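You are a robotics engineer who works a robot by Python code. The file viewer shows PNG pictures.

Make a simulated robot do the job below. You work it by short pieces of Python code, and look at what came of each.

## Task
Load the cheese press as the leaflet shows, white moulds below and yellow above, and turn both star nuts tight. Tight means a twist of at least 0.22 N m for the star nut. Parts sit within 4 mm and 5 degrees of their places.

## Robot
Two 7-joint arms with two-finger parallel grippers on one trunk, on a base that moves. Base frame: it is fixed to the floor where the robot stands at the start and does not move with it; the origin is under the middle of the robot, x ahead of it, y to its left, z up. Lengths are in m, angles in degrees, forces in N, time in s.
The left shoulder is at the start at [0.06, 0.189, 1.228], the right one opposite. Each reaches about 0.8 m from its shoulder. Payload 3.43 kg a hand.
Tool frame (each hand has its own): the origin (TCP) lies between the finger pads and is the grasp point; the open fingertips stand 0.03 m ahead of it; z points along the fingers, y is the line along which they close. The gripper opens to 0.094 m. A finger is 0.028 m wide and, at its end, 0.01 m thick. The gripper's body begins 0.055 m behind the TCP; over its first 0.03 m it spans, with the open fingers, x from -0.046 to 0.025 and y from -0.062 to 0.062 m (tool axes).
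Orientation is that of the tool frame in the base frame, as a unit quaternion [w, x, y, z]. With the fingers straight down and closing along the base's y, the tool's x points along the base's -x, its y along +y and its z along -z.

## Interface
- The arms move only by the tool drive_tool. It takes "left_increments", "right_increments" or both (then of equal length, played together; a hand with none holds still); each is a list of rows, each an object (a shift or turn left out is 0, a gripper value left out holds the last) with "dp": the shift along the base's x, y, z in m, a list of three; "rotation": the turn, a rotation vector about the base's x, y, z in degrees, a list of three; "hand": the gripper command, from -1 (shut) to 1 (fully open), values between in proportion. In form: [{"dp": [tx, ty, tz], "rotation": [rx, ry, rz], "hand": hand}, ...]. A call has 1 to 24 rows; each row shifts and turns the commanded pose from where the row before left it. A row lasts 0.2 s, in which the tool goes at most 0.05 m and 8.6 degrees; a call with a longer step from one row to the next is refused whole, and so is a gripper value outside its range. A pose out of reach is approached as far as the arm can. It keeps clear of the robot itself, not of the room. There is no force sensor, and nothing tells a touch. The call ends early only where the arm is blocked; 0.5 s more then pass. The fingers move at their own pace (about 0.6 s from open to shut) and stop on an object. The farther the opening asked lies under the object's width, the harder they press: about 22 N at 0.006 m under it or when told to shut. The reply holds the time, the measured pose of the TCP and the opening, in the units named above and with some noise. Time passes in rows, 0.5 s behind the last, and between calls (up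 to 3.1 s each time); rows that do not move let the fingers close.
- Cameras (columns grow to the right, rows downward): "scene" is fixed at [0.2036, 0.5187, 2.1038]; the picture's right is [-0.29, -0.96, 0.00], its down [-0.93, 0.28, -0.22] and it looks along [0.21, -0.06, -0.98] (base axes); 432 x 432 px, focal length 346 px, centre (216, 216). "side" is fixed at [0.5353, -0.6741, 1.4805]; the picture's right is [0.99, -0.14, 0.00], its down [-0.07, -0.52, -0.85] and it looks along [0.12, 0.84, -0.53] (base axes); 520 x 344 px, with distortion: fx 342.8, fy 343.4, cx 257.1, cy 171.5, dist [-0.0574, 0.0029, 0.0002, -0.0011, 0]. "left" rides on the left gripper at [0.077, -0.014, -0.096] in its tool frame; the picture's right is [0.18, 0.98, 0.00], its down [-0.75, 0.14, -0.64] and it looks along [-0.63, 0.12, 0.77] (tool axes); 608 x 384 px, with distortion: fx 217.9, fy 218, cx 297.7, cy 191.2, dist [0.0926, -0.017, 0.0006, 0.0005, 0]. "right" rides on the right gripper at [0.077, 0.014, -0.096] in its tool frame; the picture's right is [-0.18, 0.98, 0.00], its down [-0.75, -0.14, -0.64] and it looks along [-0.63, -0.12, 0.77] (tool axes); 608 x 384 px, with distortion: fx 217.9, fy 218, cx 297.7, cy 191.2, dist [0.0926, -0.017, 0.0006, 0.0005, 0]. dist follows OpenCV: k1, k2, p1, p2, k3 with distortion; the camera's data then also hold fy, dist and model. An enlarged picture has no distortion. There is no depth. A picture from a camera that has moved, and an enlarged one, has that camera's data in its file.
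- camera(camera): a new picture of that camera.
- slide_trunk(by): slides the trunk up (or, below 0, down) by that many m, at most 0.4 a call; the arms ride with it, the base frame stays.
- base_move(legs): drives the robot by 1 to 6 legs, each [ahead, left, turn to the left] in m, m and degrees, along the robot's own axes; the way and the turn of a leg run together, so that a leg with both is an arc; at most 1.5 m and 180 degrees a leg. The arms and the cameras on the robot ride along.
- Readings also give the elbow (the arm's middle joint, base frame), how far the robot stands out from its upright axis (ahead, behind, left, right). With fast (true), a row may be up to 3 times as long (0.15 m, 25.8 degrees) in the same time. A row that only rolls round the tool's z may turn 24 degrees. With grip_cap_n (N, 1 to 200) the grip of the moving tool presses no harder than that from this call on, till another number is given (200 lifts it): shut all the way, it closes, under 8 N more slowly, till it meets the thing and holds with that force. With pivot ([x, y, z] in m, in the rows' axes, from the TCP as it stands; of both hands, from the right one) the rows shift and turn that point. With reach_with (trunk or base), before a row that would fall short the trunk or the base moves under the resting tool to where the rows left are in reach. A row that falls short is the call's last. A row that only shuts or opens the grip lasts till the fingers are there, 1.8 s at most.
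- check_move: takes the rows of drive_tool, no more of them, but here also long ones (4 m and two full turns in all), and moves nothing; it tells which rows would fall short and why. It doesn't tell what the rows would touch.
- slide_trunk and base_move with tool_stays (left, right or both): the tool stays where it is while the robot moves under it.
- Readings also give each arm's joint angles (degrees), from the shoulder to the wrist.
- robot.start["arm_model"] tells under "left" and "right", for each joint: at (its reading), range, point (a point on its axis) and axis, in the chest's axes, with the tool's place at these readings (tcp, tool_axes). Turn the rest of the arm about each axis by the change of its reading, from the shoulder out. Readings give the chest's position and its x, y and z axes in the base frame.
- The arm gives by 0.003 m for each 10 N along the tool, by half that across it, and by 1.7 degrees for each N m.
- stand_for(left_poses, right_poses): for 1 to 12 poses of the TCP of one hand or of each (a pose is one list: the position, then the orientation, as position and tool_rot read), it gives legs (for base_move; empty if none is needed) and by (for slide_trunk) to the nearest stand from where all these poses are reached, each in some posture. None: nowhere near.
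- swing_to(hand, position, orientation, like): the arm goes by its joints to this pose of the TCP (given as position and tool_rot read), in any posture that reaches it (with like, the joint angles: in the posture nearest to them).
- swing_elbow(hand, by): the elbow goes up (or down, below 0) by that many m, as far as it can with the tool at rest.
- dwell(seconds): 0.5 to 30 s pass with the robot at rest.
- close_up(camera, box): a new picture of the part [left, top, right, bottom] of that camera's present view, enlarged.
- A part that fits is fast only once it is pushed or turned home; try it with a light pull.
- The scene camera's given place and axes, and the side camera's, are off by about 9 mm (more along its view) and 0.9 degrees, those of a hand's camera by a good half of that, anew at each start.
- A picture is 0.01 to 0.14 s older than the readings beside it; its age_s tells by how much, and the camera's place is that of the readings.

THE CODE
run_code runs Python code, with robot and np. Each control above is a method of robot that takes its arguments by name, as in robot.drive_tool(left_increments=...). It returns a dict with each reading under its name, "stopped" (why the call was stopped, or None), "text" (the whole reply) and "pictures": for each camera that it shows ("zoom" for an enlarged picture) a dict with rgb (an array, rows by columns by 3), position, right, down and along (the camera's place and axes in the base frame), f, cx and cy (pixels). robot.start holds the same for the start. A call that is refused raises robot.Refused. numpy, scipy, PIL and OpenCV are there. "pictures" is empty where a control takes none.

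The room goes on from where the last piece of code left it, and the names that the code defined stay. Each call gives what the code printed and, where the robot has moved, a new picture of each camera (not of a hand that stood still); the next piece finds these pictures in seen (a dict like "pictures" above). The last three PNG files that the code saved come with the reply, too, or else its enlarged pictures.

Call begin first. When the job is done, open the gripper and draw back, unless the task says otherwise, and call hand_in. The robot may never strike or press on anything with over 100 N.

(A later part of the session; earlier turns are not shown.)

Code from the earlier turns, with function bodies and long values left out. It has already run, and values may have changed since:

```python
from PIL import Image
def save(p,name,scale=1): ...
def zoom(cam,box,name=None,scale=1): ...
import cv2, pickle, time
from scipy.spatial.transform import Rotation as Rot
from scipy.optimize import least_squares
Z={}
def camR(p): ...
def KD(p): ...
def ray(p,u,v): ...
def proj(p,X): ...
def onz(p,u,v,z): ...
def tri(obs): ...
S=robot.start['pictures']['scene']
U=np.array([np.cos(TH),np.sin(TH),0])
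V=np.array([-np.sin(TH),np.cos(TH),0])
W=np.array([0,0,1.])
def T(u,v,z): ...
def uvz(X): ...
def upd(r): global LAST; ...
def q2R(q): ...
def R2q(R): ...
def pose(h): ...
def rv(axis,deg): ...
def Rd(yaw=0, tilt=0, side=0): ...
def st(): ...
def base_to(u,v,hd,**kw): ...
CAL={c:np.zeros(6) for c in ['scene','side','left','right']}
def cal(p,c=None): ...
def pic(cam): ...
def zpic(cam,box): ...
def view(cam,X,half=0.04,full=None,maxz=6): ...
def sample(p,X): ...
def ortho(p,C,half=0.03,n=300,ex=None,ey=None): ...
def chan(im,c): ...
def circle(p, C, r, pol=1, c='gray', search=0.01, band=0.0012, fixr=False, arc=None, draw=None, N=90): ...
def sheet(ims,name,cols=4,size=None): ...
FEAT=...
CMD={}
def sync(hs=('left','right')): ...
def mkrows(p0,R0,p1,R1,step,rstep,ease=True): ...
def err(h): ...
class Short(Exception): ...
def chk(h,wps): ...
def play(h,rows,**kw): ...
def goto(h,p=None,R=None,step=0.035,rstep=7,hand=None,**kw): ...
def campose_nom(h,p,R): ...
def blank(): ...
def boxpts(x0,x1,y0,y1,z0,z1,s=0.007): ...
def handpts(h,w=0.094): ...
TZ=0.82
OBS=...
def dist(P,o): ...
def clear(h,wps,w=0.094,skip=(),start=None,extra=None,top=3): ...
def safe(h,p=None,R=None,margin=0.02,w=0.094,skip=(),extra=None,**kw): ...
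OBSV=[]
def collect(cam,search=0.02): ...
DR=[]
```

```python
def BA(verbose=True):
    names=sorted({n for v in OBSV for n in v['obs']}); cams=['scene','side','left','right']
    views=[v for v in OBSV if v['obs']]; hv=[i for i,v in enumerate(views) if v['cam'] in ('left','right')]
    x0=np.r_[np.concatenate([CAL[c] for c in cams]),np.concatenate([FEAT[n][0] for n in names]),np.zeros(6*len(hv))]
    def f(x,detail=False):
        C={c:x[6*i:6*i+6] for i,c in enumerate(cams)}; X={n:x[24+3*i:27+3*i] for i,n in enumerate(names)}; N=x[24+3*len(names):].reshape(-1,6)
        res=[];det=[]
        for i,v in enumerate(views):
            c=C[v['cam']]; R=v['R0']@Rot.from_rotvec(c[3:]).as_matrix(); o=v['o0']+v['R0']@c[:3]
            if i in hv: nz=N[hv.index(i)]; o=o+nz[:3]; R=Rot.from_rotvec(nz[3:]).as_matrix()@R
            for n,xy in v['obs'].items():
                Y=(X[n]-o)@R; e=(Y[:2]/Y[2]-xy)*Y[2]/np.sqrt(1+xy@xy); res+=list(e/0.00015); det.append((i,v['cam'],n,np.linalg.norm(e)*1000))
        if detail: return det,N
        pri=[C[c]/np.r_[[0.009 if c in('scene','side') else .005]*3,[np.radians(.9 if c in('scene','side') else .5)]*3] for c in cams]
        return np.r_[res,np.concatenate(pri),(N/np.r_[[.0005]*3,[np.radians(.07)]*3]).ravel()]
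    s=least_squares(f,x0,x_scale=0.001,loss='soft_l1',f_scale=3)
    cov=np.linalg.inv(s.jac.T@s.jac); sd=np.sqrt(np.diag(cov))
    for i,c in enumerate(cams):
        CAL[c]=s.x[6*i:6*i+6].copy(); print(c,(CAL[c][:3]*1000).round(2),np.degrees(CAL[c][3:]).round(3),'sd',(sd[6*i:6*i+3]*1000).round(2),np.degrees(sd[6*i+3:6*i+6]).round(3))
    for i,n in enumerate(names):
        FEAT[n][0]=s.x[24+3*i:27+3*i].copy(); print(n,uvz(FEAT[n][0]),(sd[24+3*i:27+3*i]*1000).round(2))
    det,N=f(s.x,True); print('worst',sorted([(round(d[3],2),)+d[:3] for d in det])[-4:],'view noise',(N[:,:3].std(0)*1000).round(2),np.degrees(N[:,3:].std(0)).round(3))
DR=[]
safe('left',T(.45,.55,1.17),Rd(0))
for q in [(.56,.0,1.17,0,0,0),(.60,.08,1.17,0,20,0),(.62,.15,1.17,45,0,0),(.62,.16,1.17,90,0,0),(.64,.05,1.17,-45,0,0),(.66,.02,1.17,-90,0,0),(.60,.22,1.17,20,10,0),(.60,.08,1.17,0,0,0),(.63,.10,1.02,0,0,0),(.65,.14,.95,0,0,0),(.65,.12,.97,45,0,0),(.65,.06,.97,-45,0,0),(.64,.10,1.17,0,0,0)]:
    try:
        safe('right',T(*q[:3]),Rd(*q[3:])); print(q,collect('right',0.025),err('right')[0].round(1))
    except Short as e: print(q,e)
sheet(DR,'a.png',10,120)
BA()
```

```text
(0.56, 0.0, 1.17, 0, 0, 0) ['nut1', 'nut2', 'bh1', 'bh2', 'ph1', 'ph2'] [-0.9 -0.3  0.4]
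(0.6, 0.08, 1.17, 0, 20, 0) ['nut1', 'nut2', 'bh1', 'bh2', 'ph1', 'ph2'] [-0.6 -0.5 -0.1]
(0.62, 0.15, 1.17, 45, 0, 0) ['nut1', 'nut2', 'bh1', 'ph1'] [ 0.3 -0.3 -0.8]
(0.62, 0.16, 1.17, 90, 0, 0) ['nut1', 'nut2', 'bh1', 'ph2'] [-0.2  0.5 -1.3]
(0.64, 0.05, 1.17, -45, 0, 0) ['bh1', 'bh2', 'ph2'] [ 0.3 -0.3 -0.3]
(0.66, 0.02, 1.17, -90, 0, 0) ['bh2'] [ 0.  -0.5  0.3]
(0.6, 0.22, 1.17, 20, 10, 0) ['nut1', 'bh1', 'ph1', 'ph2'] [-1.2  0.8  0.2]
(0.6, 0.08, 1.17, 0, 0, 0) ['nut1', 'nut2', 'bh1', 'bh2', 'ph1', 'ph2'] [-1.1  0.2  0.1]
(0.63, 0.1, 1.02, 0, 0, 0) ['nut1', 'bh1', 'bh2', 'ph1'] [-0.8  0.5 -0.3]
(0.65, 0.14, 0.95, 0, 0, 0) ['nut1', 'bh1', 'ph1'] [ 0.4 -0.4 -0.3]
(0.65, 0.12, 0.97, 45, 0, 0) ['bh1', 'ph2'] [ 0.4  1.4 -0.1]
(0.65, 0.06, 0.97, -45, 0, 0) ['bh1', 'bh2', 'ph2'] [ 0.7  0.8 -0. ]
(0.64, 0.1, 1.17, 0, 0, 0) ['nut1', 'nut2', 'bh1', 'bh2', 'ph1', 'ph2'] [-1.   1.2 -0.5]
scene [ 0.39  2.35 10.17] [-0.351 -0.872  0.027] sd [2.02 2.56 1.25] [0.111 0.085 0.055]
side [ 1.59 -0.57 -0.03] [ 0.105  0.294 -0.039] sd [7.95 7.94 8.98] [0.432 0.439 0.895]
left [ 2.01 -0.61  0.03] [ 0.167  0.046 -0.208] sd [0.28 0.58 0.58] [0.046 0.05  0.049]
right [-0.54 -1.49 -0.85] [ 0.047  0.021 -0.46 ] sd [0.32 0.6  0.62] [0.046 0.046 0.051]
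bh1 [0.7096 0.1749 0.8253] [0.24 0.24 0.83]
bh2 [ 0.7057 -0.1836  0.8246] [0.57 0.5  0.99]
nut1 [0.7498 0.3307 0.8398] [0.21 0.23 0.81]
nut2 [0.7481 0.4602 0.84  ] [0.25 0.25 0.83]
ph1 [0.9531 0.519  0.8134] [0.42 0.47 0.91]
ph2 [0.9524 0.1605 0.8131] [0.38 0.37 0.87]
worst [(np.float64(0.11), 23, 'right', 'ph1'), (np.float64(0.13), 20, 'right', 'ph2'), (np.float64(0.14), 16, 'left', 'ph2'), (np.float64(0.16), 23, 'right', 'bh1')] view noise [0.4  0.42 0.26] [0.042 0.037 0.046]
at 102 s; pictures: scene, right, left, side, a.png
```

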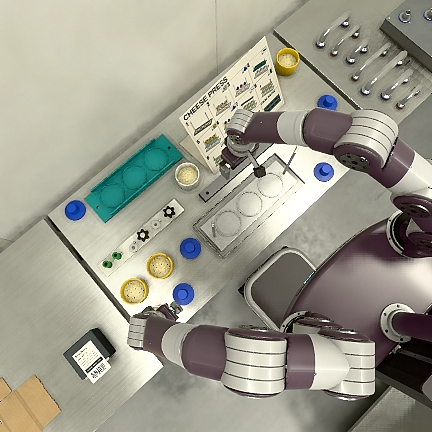

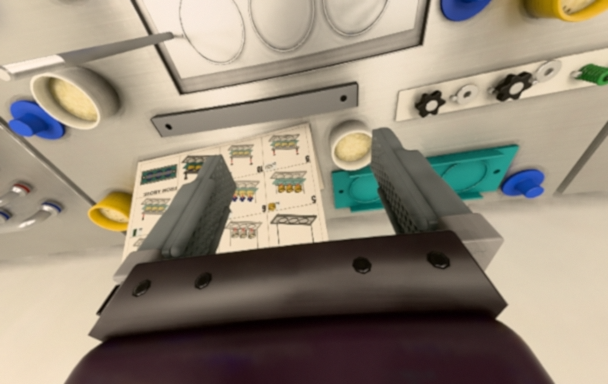

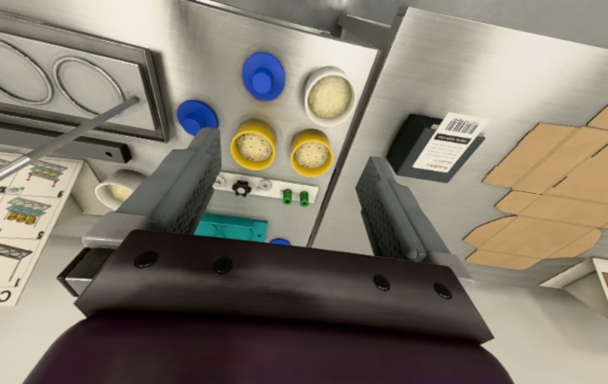

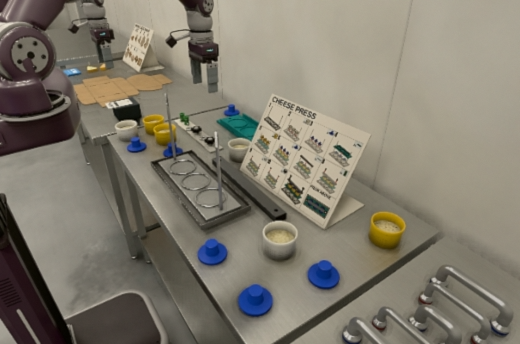

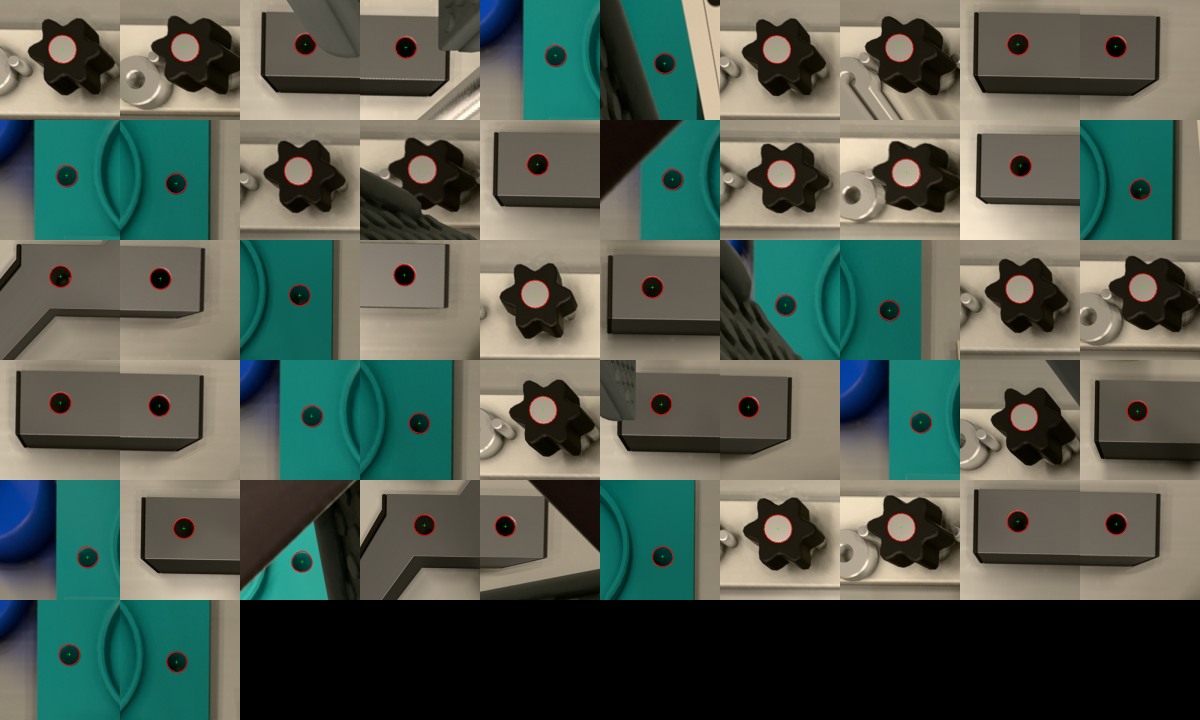

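```python
TZ=0.80
OBS['table']=('box',(.40,-1.5,.7),(1.06,1.6,TZ))
FEAT['bh1'][1]=FEAT['bh2'][1]=.0066
RT={'rt1':T(.563,.270,1.088),'rt2':T(.560,-.089,1.088)}
RV=[]
ims=[]
def grab(cam,pts,half=0.02):
    f=pic(cam); out={}
    for n,C in pts.items():
        p=view(cam,C,half,f)
        if p is not None: out[n]=p
    return out
safe('right',T(.50,-.06,1.15),Rd(0))
safe('left',T(.50,.29,1.15),Rd(0))
for cam in ['left','right','side']:
    g=grab(cam,RT); RV.append((cam,g))
    for n,p in g.items(): ims.append(ortho(p,RT[n],0.02,240))
sheet(ims,'a.png',6)
save(RV[0][1]['rt1'],'b.png');save(RV[1][1]['rt2'],'c.png')
```

```text
at 107 s; pictures: scene, right, left, side, a.png, b.png, c.png
```

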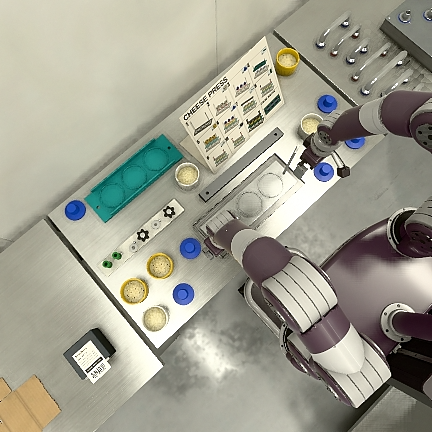

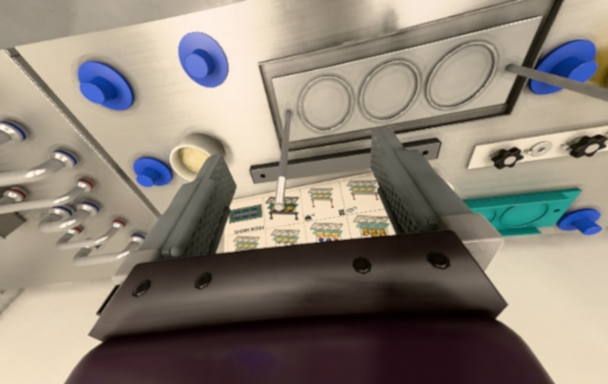

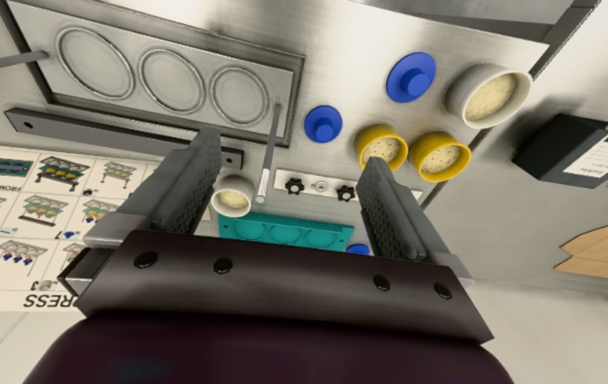

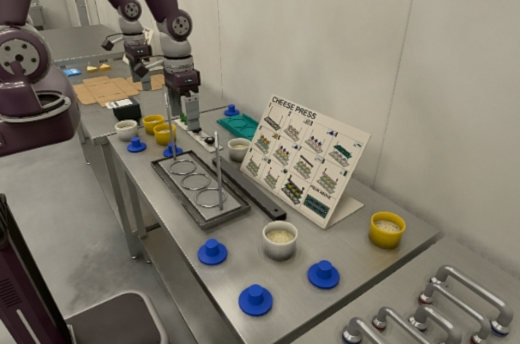

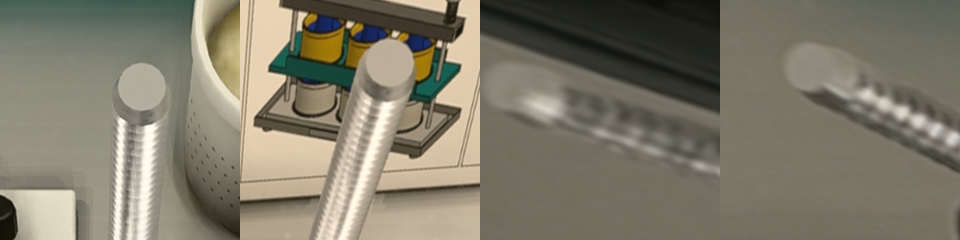

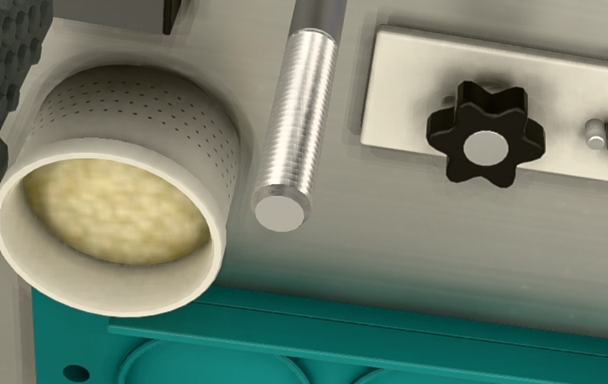

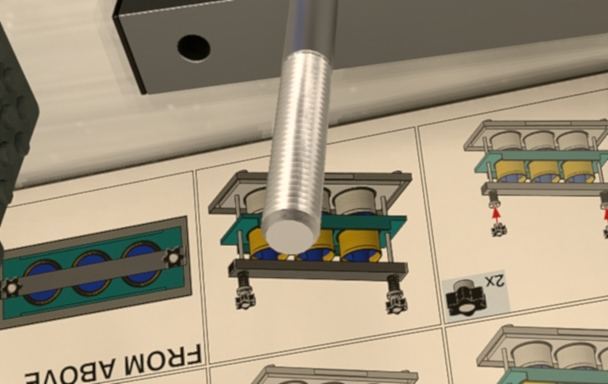

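```python
FEAT['rt1']=[T(.5645,.269,1.092),.004,0,'gray']; FEAT['rt2']=[T(.564,-.089,1.092),.004,0,'gray']
def collect(cam,search=0.004,minin=0.75):
    f=pic(cam); got={}
    for n,(C,r,pol,c) in FEAT.items():
        p=view(cam,C,0.02,f)
        if p is None: continue
        d=[]; o=circle(p,C,r,pol,c,search=max(search,0.008) if n.startswith('rt') else search,draw=d,band=0.0006 if n.startswith('rt') else 0.0012)
        if o and o[3]>minin and abs(o[1]-r)<(0.0003 if n.startswith('rt') else 0.0007):
            x=(o[0]-p['position'])@camR(p); got[n]=x[:2]/x[2]; DR.append(d[0])
    OBSV.append(dict(cam=cam,o0=f['o0'],R0=f['R0'],obs=got,tcp=pose(cam) if cam in CMD else None,cmd=CMD.get(cam)))
    return list(got)
DR=[]
OBS['rod1']=('cyl',T(.564,.269,0),.005,TZ,1.095);OBS['rod2']=('cyl',T(.564,-.089,0),.005,TZ,1.095)
print(collect('left'),collect('right'))
for h,qs in [('left',[(.57,.30,1.15,-90),(.57,.27,1.15,0),(.56,.25,1.15,80),(.55,.25,1.15,40),(.45,.55,1.17,0)]),('right',[(.57,-.06,1.15,-90),(.57,-.09,1.15,0),(.56,-.12,1.15,80),(.56,.18,1.15,70),(.52,.10,1.22,0),(.42,-.25,1.17,0)])]:
  for q in qs:
    try:
        safe(h,T(*q[:3]),Rd(*q[3:])); print(q,collect(h),err(h)[0].round(1))
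    except Short as e: print(q,e)
print(collect('scene',minin=.6))
sheet(DR,'a.png',12,100)
BA()
```

```text
['nut1', 'nut2', 'bh1', 'bh2', 'ph1', 'ph2', 'rt1'] ['nut1', 'nut2', 'bh1', 'bh2', 'ph1', 'rt2']
(0.57, 0.3, 1.15, -90) ['nut1', 'bh1', 'bh2', 'ph2', 'rt1'] [ 0.9 -1.6 -0.1]
(0.57, 0.27, 1.15, 0) ['nut1', 'bh1', 'bh2', 'ph1', 'ph2', 'rt1'] [ 0.4 -0.8 -0.4]
(0.56, 0.25, 1.15, 80) ['nut1', 'ph1', 'rt1'] [ 0.  -2.   0.2]
(0.55, 0.25, 1.15, 40) ['nut1', 'nut2', 'bh1', 'ph1', 'ph2', 'rt1'] [-0.  -2.7 -0.3]
(0.45, 0.55, 1.17, 0) ['nut2', 'bh1', 'ph1'] [ 2.6 -1.8 -0.9]
(0.57, -0.06, 1.15, -90) ['bh2', 'rt2'] [ 1.5 -1.5 -0.1]
(0.57, -0.09, 1.15, 0) ['nut1', 'bh1', 'bh2', 'ph1', 'rt2'] [-0.1 -1.   1.1]
(0.56, -0.12, 1.15, 80) ['bh1', 'bh2', 'rt2'] [-0.5  0.2 -0.1]
(0.56, 0.18, 1.15, 70) ['nut1', 'nut2', 'bh1', 'ph1', 'ph2', 'rt1'] [-0.9  2.  -0.2]
(0.52, 0.1, 1.22, 0) ['nut2', 'bh1', 'ph1', 'ph2', 'rt1', 'rt2'] [ 0.2  0.4 -1.2]
(0.42, -0.25, 1.17, 0) ['nut1', 'bh1', 'bh2'] [-1.8 -0.1  1.1]
['nut1', 'nut2', 'bh1', 'bh2', 'ph1', 'ph2', 'rt1', 'rt2']
scene [-0.14  3.74  9.11] [-0.282 -0.847  0.008] sd [0.74 0.74 0.89] [0.033 0.034 0.036]
side [ 1.7  -0.64 -0.03] [ 0.116  0.313 -0.042] sd [7.96 7.94 8.98] [0.432 0.439 0.895]
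left [ 2.25 -0.19 -0.12] [ 0.17   0.027 -0.222] sd [0.2  0.52 0.55] [0.031 0.034 0.034]
right [-0.31 -0.78 -1.37] [ 0.032 -0.004 -0.504] sd [0.21 0.53 0.57] [0.032 0.032 0.035]
bh1 [0.7097 0.1749 0.8256] [0.18 0.18 0.77]
bh2 [ 0.7059 -0.1841  0.8251] [0.33 0.3  0.81]
nut1 [0.7499 0.3308 0.8402] [0.19 0.19 0.77]
nut2 [0.7481 0.4602 0.8404] [0.22 0.22 0.78]
ph1 [0.9531 0.5191 0.8139] [0.33 0.34 0.81]
ph2 [0.9527 0.1605 0.8135] [0.29 0.27 0.8 ]
rt1 [0.569  0.2664 1.0889] [0.17 0.19 0.77]
rt2 [ 0.5686 -0.0924  1.0883] [0.25 0.25 0.79]
worst [(np.float64(0.15), 37, 'right', 'rt2'), (np.float64(0.18), 23, 'right', 'bh1'), (np.float64(0.19), 42, 'right', 'bh1'), (np.float64(0.2), 31, 'right', 'rt2')] view noise [0.47 0.52 0.42] [0.047 0.046 0.049]
at 140 s; pictures: scene, right, left, side, a.png
```

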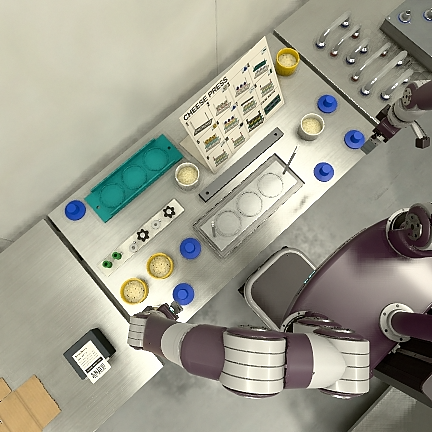

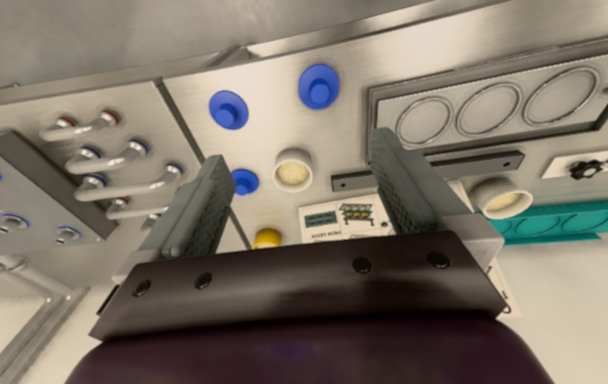

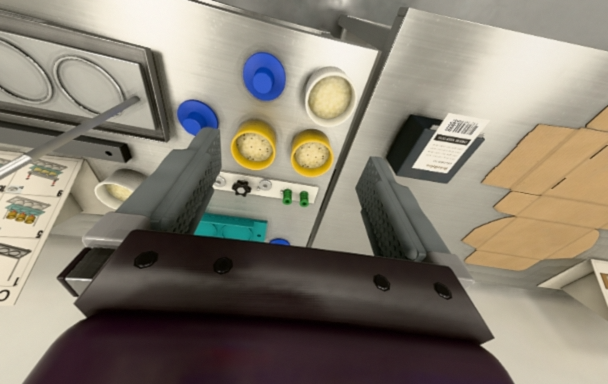

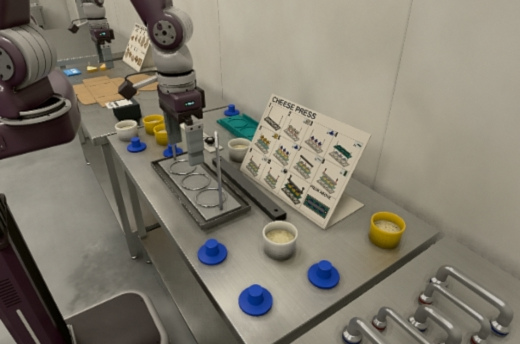

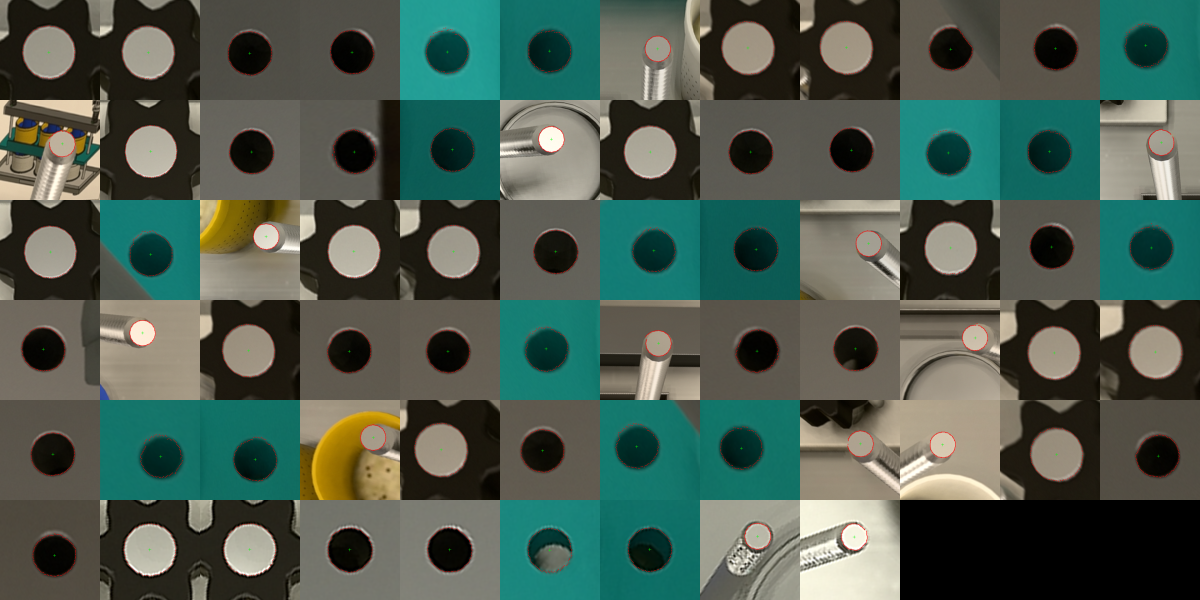

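```python
OBS['rod1']=('cyl',FEAT['rt1'][0]*[1,1,0],.005,TZ,1.089);OBS['rod2']=('cyl',FEAT['rt2'][0]*[1,1,0],.005,TZ,1.089)
safe('right',T(.36,-.30,1.25),Rd(0))
f=pic('side'); got={}; dr=[]
for n,(C,r,pol,c) in FEAT.items():
    p=view('side',C,0.02,f); o=circle(p,C,r,pol,c,search=0.012,draw=dr)
    print(n,o and ((uvz(o[0]-C)*1000).round(1),np.round(o[1:],4)))
    if o: x=(o[0]-p['position'])@camR(p); got[n]=x[:2]/x[2]
side_got=got; side_f=f
sheet(dr,'a.png',8,150)
def big(cam,u,v,z,half,n=800):
    p=view(cam,T(u,v,z),half*1.45); im=ortho(p,T(u,v,z),half,n).copy(); 
    return p,im
f=pic('scene')
p=view('scene',T(.57,.087,.82),0.26); 
ims=[ortho(view('scene',T(.569,v,.83),0.10),T(.569,v,.83),0.07,420) for v in (.20,.087,-.026)]
ims+=[ortho(view('scene',T(u,v,.865),0.08),T(u,v,.865),0.07,420) for u,v in [(.49,.61),(.615,.48),(.60,.36)]]
sheet(ims,'b.png',3)
```

```text
nut1 (array([-0.2,  9. ,  0. ]), array([0.0093, 0.0001, 0.6556]))
nut2 (array([-0.5, 11. ,  0. ]), array([0.0093, 0.0001, 0.6667]))
bh1 (array([-0.6,  4.6,  0. ]), array([0.0059, 0.0001, 0.5333]))
bh2 (array([-0.1, -0. ,  0. ]), array([0.0065, 0.0001, 0.9778]))
ph1 (array([ 2.4, 12.7,  0. ]), array([0.0062, 0.0002, 0.4889]))
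ph2 (array([ 4.9, -9.3,  0. ]), array([0.0064, 0.0002, 0.2889]))
rt1 (array([-0.3, 10.6,  0. ]), array([0.0044, 0.0002, 0.4   ]))
rt2 (array([-6.1, -4.9,  0. ]), array([0.0036, 0.0001, 0.3556]))
at 142 s; pictures: scene, right, side, a.png, b.png
```

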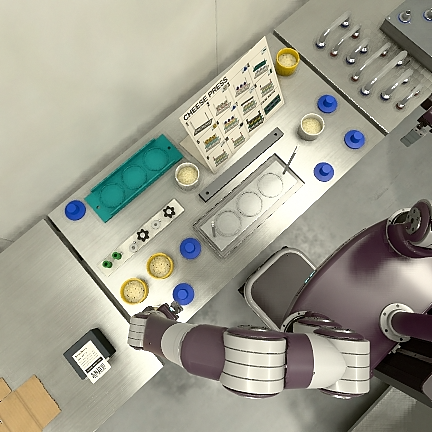

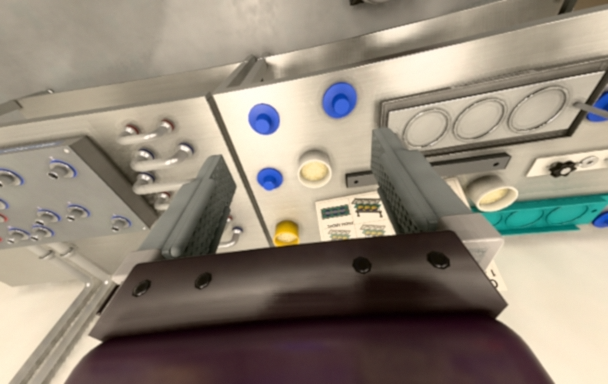

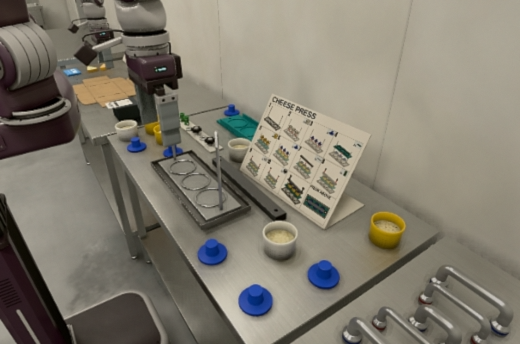

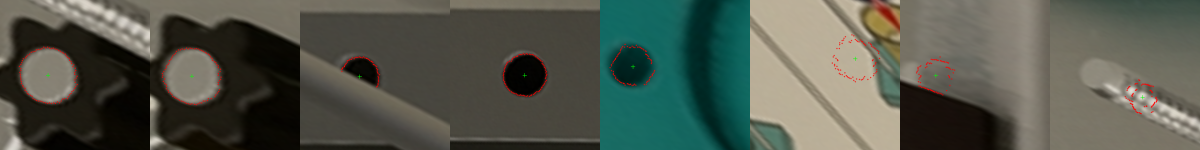

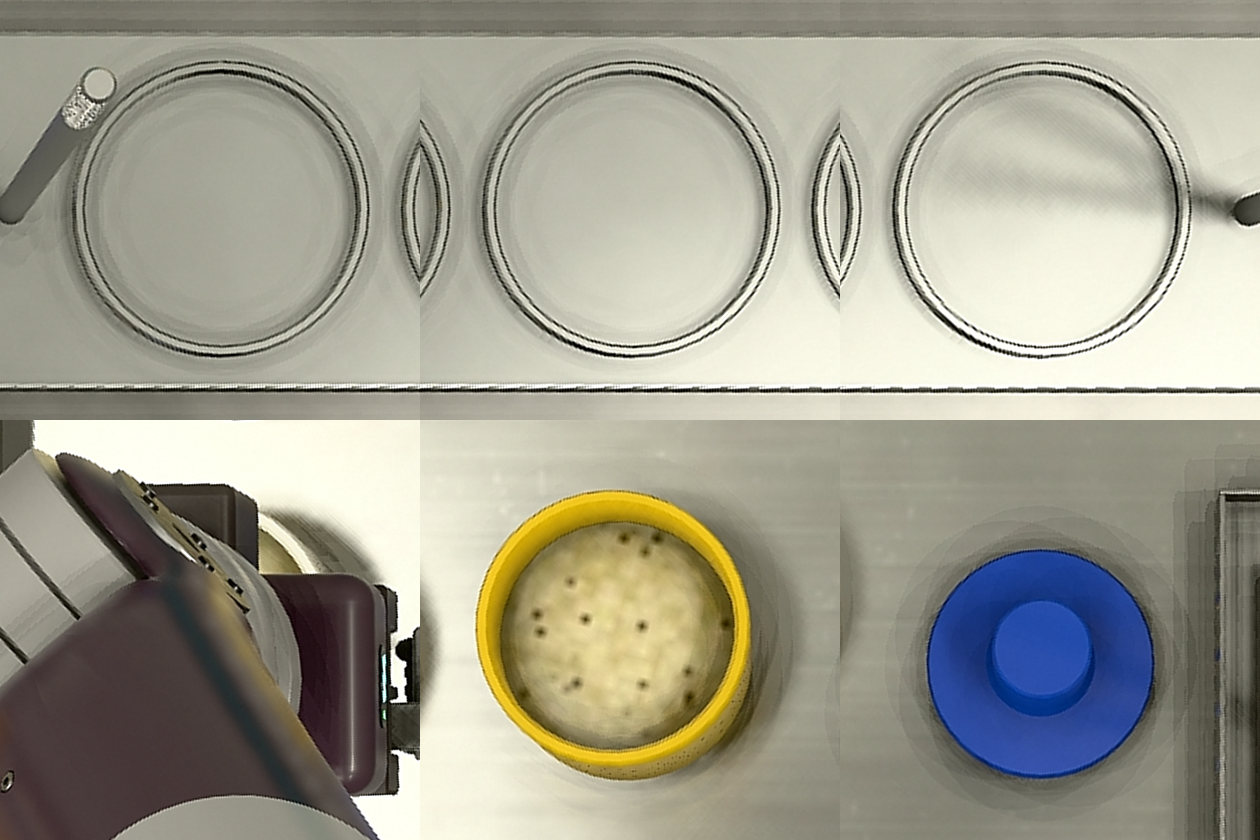

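```python
got={k:side_got[k] for k in ['nut1','nut2','bh2','ph1']}
p=Z['side_rack']; got['rt2']=np.array([(707/2-p['cx'])/p['f'],(361/2-p['cy'])/p['f']])
p=Z['side_base']; got['rt1']=np.array([(301.5/2-p['cx'])/p['f'],(38/2-p['cy'])/p['f']])
OBSV[:]=[v for v in OBSV if v['cam']!='side']
OBSV.append(dict(cam='side',o0=side_f['o0'],R0=side_f['R0'],obs=got))
BA()
def drawrev(p,C,prof,col=(255,0,0),scale=2,im=None,R=np.eye(3)):
    if im is None: im=cv2.resize(p['rgb'],None,fx=scale,fy=scale,interpolation=cv2.INTER_CUBIC)
    a=np.linspace(0,2*np.pi,72)
    for r,z in prof:
        X=np.array(C)+np.c_[r*np.cos(a),r*np.sin(a),z+0*a]@R.T
        for q in proj(p,X): cv2.circle(im,(int(q[0]*scale*16-8),int(q[1]*scale*16-8)),14,col,-1,cv2.LINE_AA,4)
    return im
PARTS={}
dr=[]
for n,(u,v) in dict(w2=(.805,.188),w3=(.627,-.30),y1=(.607,.605),y2=(.616,.486),y3=(.895,-.43)).items():
    p=view('scene',T(u,v,.865),0.07); o=circle(p,T(u,v,.865),.0455,1,'yellow' if n[0]=='y' else 'gray',search=.015,draw=dr,arc=(-100,100))
    print(n,o and (uvz(o[0]),np.round(o[1:],4))); PARTS[n]=o[0]
sheet(dr,'a.png',5,240)
p=view('side',PARTS['w3']-W*.03,0.05)
Image.fromarray(drawrev(p,PARTS['w3']*[1,1,0],[(.0455,.865),(.0415,.865),(.043,.801)])).save('b.png')
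```

```text
scene [-0.24  3.85  9.05] [-0.278 -0.843  0.001] sd [0.74 0.74 0.89] [0.033 0.033 0.035]
side [ 1.79 -1.9  12.94] [-0.034  0.391  0.154] sd [0.78 0.98 1.07] [0.034 0.034 0.041]
left [ 2.23 -0.22 -0.09] [ 0.164  0.032 -0.223] sd [0.2  0.52 0.54] [0.031 0.033 0.034]
right [-0.32 -0.69 -1.41] [ 0.042  0.001 -0.504] sd [0.21 0.53 0.57] [0.031 0.031 0.035]
bh1 [0.7097 0.1749 0.8256] [0.18 0.18 0.77]
bh2 [ 0.7061 -0.1842  0.8248] [0.32 0.29 0.8 ]
nut1 [0.7498 0.3308 0.8403] [0.19 0.19 0.77]
nut2 [0.7481 0.4603 0.8405] [0.22 0.22 0.77]
ph1 [0.953  0.5191 0.8139] [0.32 0.34 0.81]
ph2 [0.9527 0.1605 0.8135] [0.29 0.27 0.8 ]
rt1 [0.569  0.2665 1.0887] [0.16 0.19 0.76]
rt2 [ 0.5686 -0.0923  1.0886] [0.25 0.25 0.77]
worst [(np.float64(0.17), 39, 'right', 'rt1'), (np.float64(0.18), 22, 'right', 'bh1'), (np.float64(0.2), 30, 'right', 'rt2'), (np.float64(0.2), 41, 'right', 'bh1')] view noise [0.46 0.52 0.42] [0.047 0.046 0.049]
w2 (array([0.8057, 0.1875, 0.865 ]), array([0.0452, 0.0001, 0.9   ]))
w3 (array([ 0.6306, -0.3003,  0.865 ]), array([0.0451, 0.0001, 1.    ]))
y1 (array([0.6104, 0.6102, 0.865 ]), array([0.0458, 0.0001, 0.8778]))
y2 (array([0.6157, 0.4857, 0.865 ]), array([0.0456, 0.0001, 1.    ]))
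y3 (array([ 0.9   , -0.4353,  0.865 ]), array([0.045 , 0.0001, 0.8778]))
at 142 s; pictures: a.png, b.png
```

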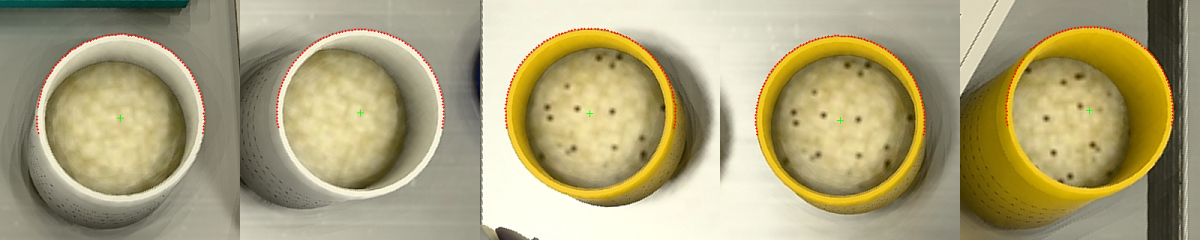

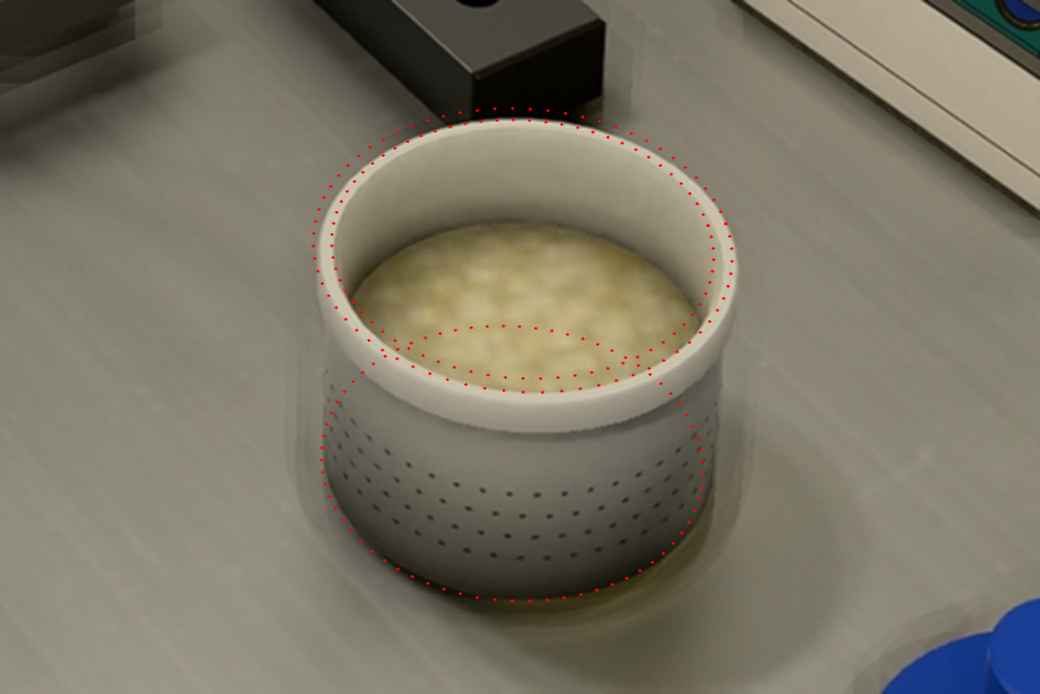

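```python
HE={}
for h in ['left','right']:
    vs=[v for v in OBSV if v['cam']==h]
    o=np.mean([v['tcp'][1].T@(v['o0']-v['tcp'][0]) for v in vs],0); R=Rot.from_matrix([v['tcp'][1].T@v['R0'] for v in vs]).mean().as_matrix()
    HE[h]=(o,R); print(h,o*1000,R.T)
def toolpose(p):
    o,R=HE[p['cam']]; Rt=p['R0']@R.T; return p['o0']-Rt@o,Rt
def mcircle(ps,C,r,pol=1,c='gray',draw=None,away=None,**kw):
    C=np.array(C,float)
    for it in range(3):
        obs=[];rr=[];d=[]
        for p in ps:
            arc=None
            if away:
                dv=uvz(C-p['position']); a=np.degrees(np.arctan2(dv[1],dv[0])); arc=(a-away,a+away)
            k=dict(kw); 
            if it: k['search']=0.002
            o=circle(p,C,r,pol,c,arc=arc,draw=d,**k)
            if o: obs.append((p,*proj(p,o[0]))); rr.append((round(float(o[1]),5),round(float(o[3]),2)))
        C,e=tri(obs)
    if draw is not None: draw+=d
    return C,e,rr
safe('right',T(.52,-.30,1.0),Rd(0))
dr=[]
C=T(.6306,-.3003,.863)
ps=[view(c,C,0.055) for c in ['side','right']]
fr=pic('right')
pf=[view(c,T(.465,-.215,.82),0.05) for c in ['side','right']]
safe('right',T(.40,-.33,1.2),Rd(0))
ps.append(view('scene',C,0.055)); pf.append(view('scene',T(.465,-.215,.82),0.05))
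X,e,rr=mcircle(ps,C,.0452,0,'gray',dr,away=100,search=.004); print('mould top',uvz(X),e,rr)
X2,e,rr=mcircle(pf,T(.465,-.215,.81),.038,1,'blue',dr,away=95,search=.012); print('follower disc',uvz(X2),e,rr)
sheet(dr,'a.png',3,320)
prof=[(.038,X2[2]),(.038,.801),(.0145,.84),(.017,X2[2])]
sheet([drawrev(p,X2*[1,1,0],prof,scale=1.5) for p in pf[:2]],'b.png',2)
```

```text
left [ 77.424  -15.0725 -96.6167] [[ 0.1844  0.9829  0.0004]
 [-0.7536  0.1416 -0.6418]
 [-0.6309  0.118   0.7668]]
right [ 76.1956  14.9383 -96.0123] [[-0.184   0.9829 -0.0003]
 [-0.7535 -0.1413 -0.6421]
 [-0.6311 -0.1179  0.7666]]
mould top [ 0.6308 -0.3019  0.8622] [0.6, 0.7, 0.2] [(0.04536, 1.0), (0.04532, 1.0), (0.04539, 0.99)]
follower disc [ 0.4693 -0.2197  0.8099] [0.3, 0.9, 0.7] [(0.03947, 0.71), (0.03952, 0.7), (0.03933, 1.0)]
at 147 s; pictures: scene, right, side, a.png, b.png
```

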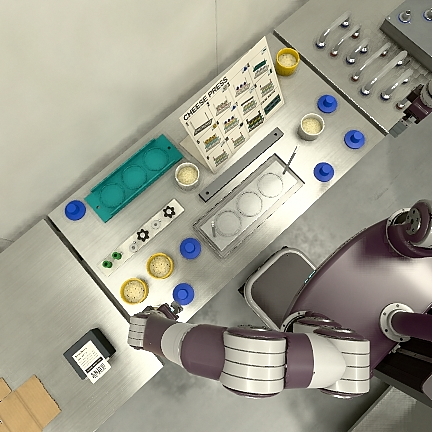

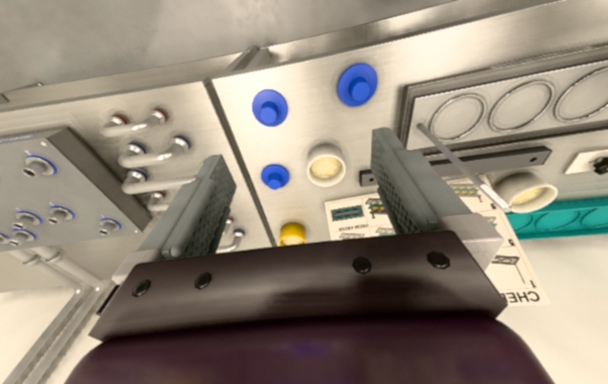

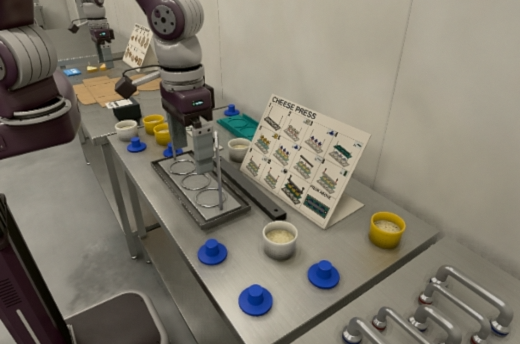

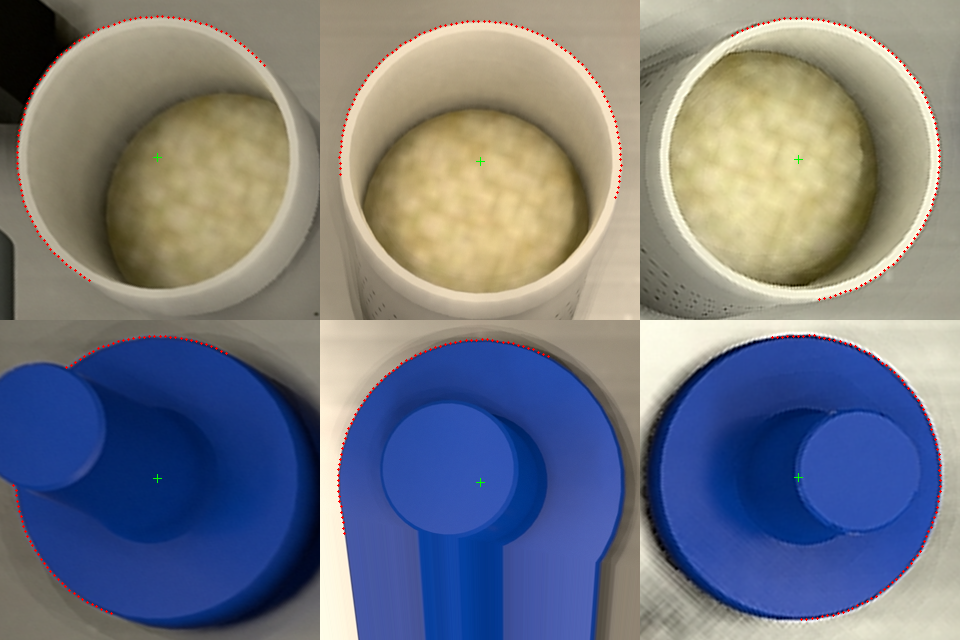

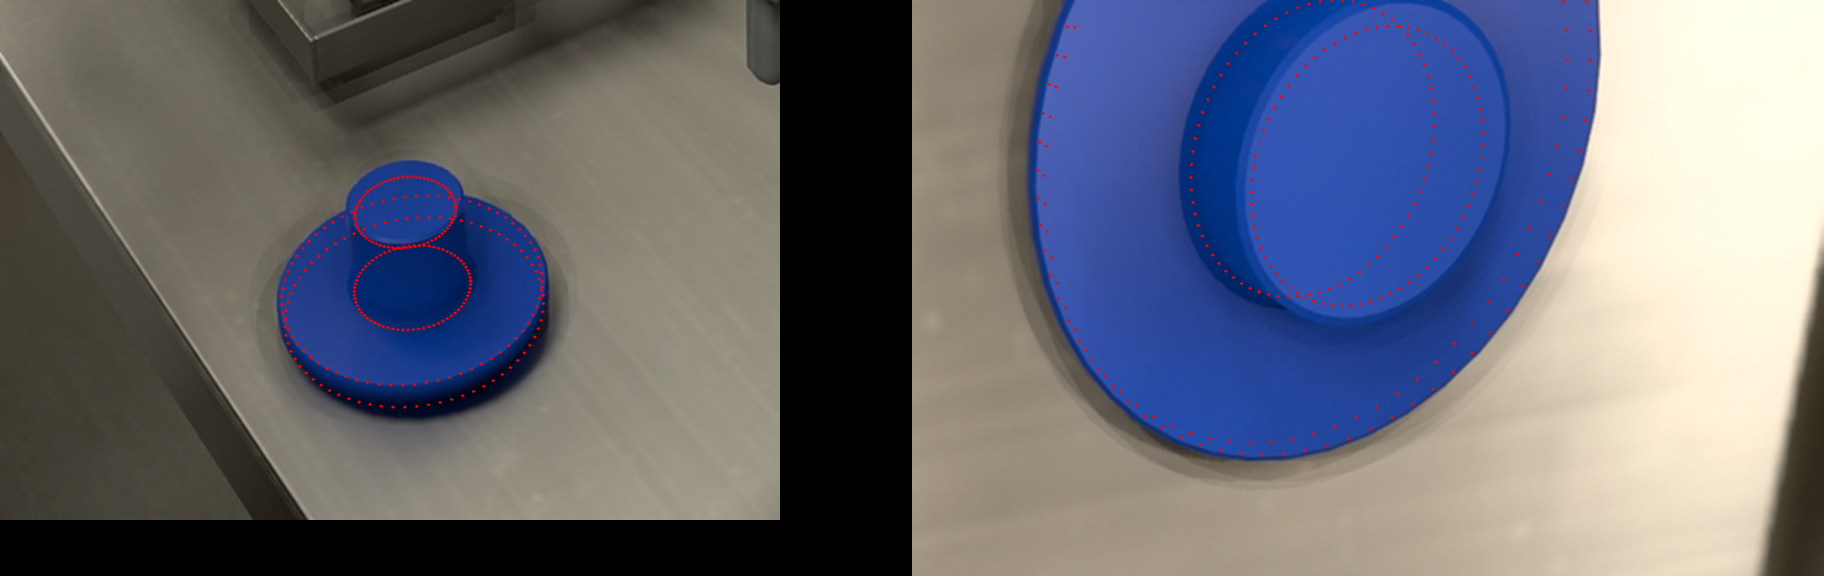

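```python
def cz(k):
    p=dict(Z[k]); p['cam']=k.split('_')[0]; return cal(p)
a,b=cz('scene_base'),cz('side_base')
for n,s,t in [('rod1base',(211,686),(343,332)),('rod2base',(640,299),(549,553)),('plate c1',(125,635),(392,308)),('plate c2',(257,775),(269,346)),('plate c3',(724,348),(487,602)),('plate c4',(594,218),(637,542)),
  ('leaflet corner',(210,303),(632,381)),('follower top',(60,757),(329,267)),('tray',(772,362),(463,628)),('tray',(584,172),(681,538))]:
    X,e=tri([(a,s[0]/2,s[1]/2),(b,t[0]/2,t[1]/2)]); print(n,uvz(X),e)
S0=dict(S);S0['cam']='scene';S0=cal(S0); D0=dict(robot.start['pictures']['side']);D0['cam']='side';D0=cal(D0)
for s,t in [((358,238),(272,94)),((531,73),(370,135)),((430,347),(240,168)),((570,207),(324,229))]:
    X,e=tri([(S0,s[0]/2,s[1]/2),(D0,*t)]); print('leaf',uvz(X),e)
C=T(.953,.34,.8137)
p=view('scene',C,0.21); Z['teal_top']=p
im=ortho(p,C,0.22,1100)[300:800]; Image.fromarray(im).save('a.png')
p=view('side',T(.953,.47,.82),0.07); Z['teal_side']=p; save(p,'b.png',2)
p=view('scene',T(.953,.47,.82),0.09); Z['teal_top2']=p; save(p,'c.png',2)
```

```text
rod1base [0.5684 0.2677 0.8318] [0.2, 0.2]
rod2base [ 0.5681 -0.092   0.8306] [0.2, 0.2]
plate c1 [0.6237 0.2857 0.8305] [2.6, 2.6]
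plate c2 [0.5099 0.2834 0.8298] [0.7, 0.7]
plate c3 [ 0.5114 -0.1096  0.8262] [0.3, 0.3]
plate c4 [ 0.6267 -0.1102  0.8262] [0.2, 0.2]
leaflet corner [0.753  0.1011 0.8054] [0.9, 0.9]
follower top [0.5958 0.3627 0.8445] [0.5, 0.5]
tray [ 0.4857 -0.1248  0.827 ] [1.1, 1.1]
tray [ 0.6525 -0.1261  0.8287] [0.3, 0.3]
leaf [0.901  0.1142 1.0645] [0.8, 0.8]
leaf [ 0.93   -0.304   1.0657] [0.4, 0.4]
leaf [0.7508 0.0984 0.8161] [0.7, 0.7]
leaf [ 0.7818 -0.3157  0.8082] [0.8, 0.8]
at 147 s; pictures: a.png, b.png, c.png
```

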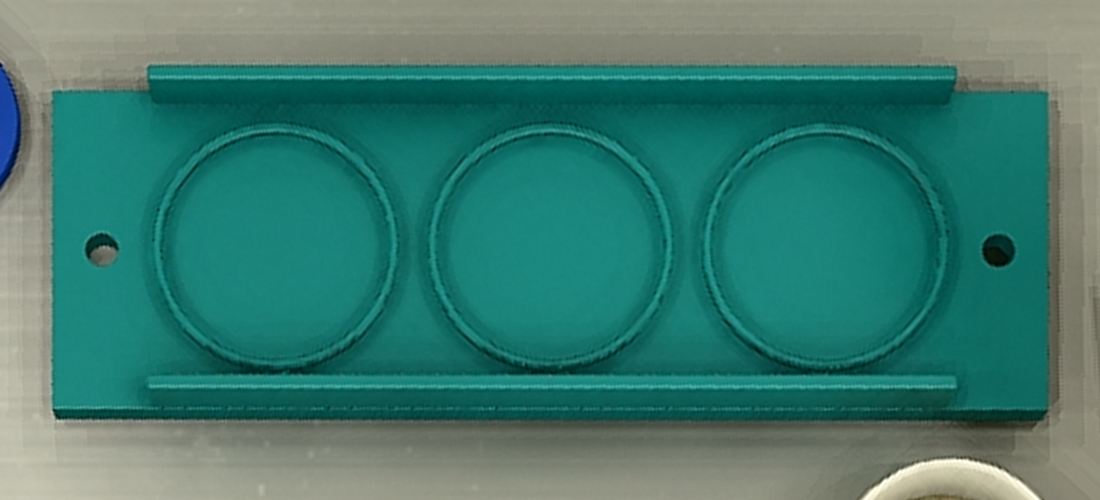

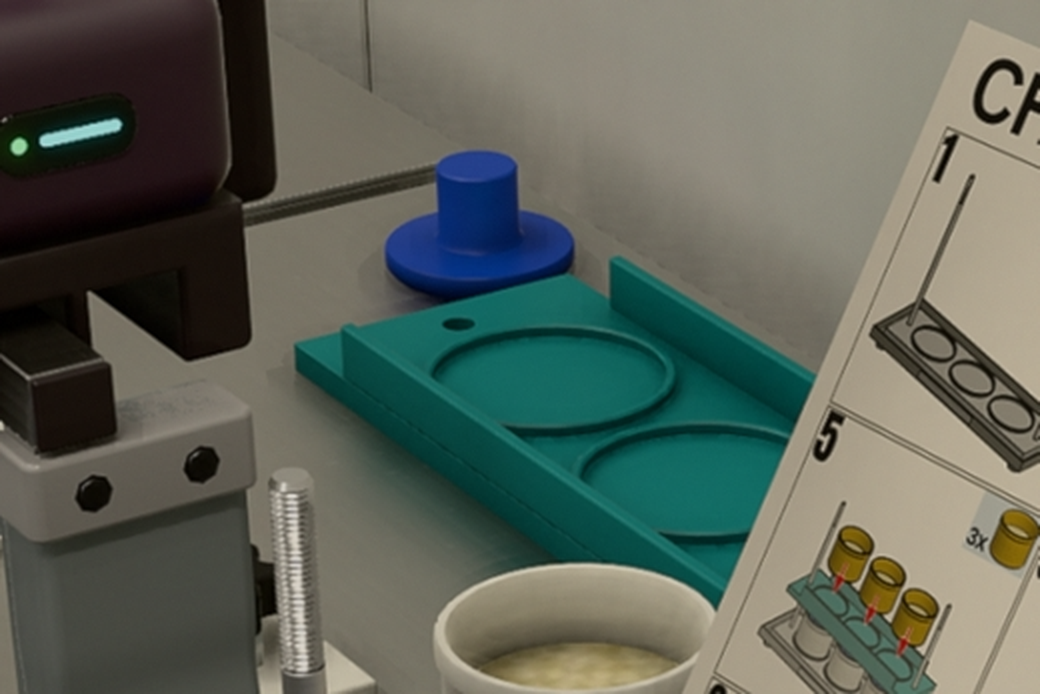

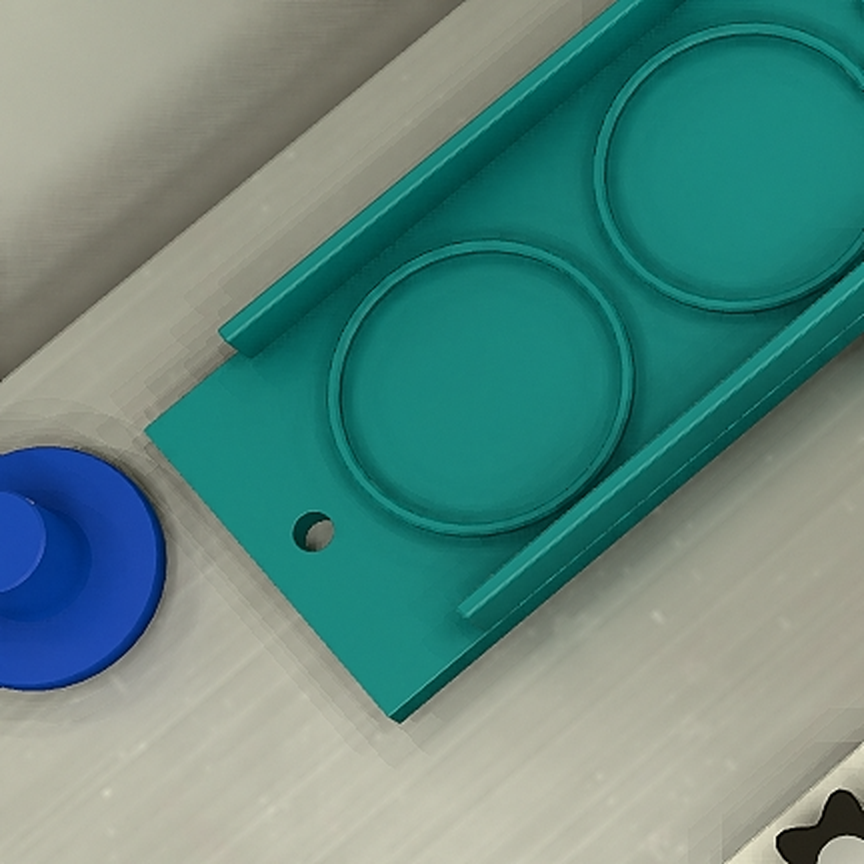

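```python
OBS['leaf']=('quad',T(.752,.10,.802),T(.782,-.316,.802),T(.902,.112,1.066))
OBS['wall']=('box',(1.07,-2,0),(1.5,2,3))
PC=(FEAT['rt1'][0]+FEAT['rt2'][0])/2*[1,1,0]; PV=FEAT['rt1'][0]-FEAT['rt2'][0]; PV[2]=0; PV/=np.linalg.norm(PV)
ZB=0.829; HM=0.0617
RING={1:PC+PV*.1093,2:PC.copy(),3:PC-PV*.1093}
OBS['base']=('box',(.485,-.126,.8),(.653,.30,.833))
ZM=0.8622
for n,(u,v) in dict(w1=(.492,.612),w2=(.8057,.1875),w3=(.6308,-.3019),y1=(.6104,.6102),y2=(.6157,.4857),y3=(.900,-.4353)).items(): PARTS[n]=T(u,v,ZM); OBS[n]=('cyl',T(u,v,0),.0455,TZ,ZM)
for n,(u,v) in dict(f1=(.492,.492),f2=(.5958,.3627),f3=(.995,.59),f4=(.66,-.435),f5=(.48,-.403),f6=(.4693,-.2197)).items():
    p=view('scene',T(u,v,.81),.06); dv=uvz(T(u,v,.81)-p['position']); a=np.degrees(np.arctan2(dv[1],dv[0]))
    o=circle(p,T(u,v,.81),.0394,1,'blue',search=.012,arc=(a-110,a+110)); print(n,o and (uvz(o[0]),np.round(o[1:],4)))
    PARTS[n]=o[0] if o and o[3]>.6 else T(u,v,.81)
    OBS[n]=('cyl',PARTS[n]*[1,1,0],.04,TZ,.811); OBS[n+'k']=('cyl',PARTS[n]*[1,1,0],.018,TZ,.844)
h='right'
safe(h,PARTS['w3']*[1,1,0]+W*1.16,Rd(-90))
safe(h,PARTS['w3']+W*.05,Rd(-90),margin=.012)
st()
p=view(h,PARTS['w3'],.05); save(p,'a.png',1.5)
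```

```text
f1 (array([0.4886, 0.4915, 0.81  ]), array([0.0394, 0.0001, 0.8111]))
f2 (array([0.597 , 0.3623, 0.81  ]), array([0.0394, 0.0001, 0.9889]))
f3 (array([1.0058, 0.5923, 0.81  ]), array([0.0395, 0.0001, 0.9444]))
f4 (array([ 0.6629, -0.4404,  0.81  ]), array([0.0395, 0.0001, 0.8222]))
f5 (array([ 0.4822, -0.4071,  0.81  ]), array([0.0395, 0.0001, 0.9222]))
f6 (array([ 0.4699, -0.2195,  0.81  ]), array([0.0393, 0.0001, 0.9444]))
left uvz [0.4506 0.5464 1.1696] z [ 0.     0.002 -1.   ] y [-0.007  1.     0.002] w 0.0943 J [42.1, 4.3, 46.9, 89.7, 0.2, 38.8, -42.0]
right uvz [ 0.6305 -0.3     0.9127] z [-0.007  0.    -1.   ] y [ 1.     0.007 -0.007] w 0.094 J [27.8, 78.9, 16.1, 48.6, -0.3, 36.8, 62.3]
base uv [0.1248 0.1213] hd -0.2 chest z 1.3331 out [0.565, 0.26, 0.489, 0.472] t 153.6
at 154 s; pictures: scene, right, side, a.png
```

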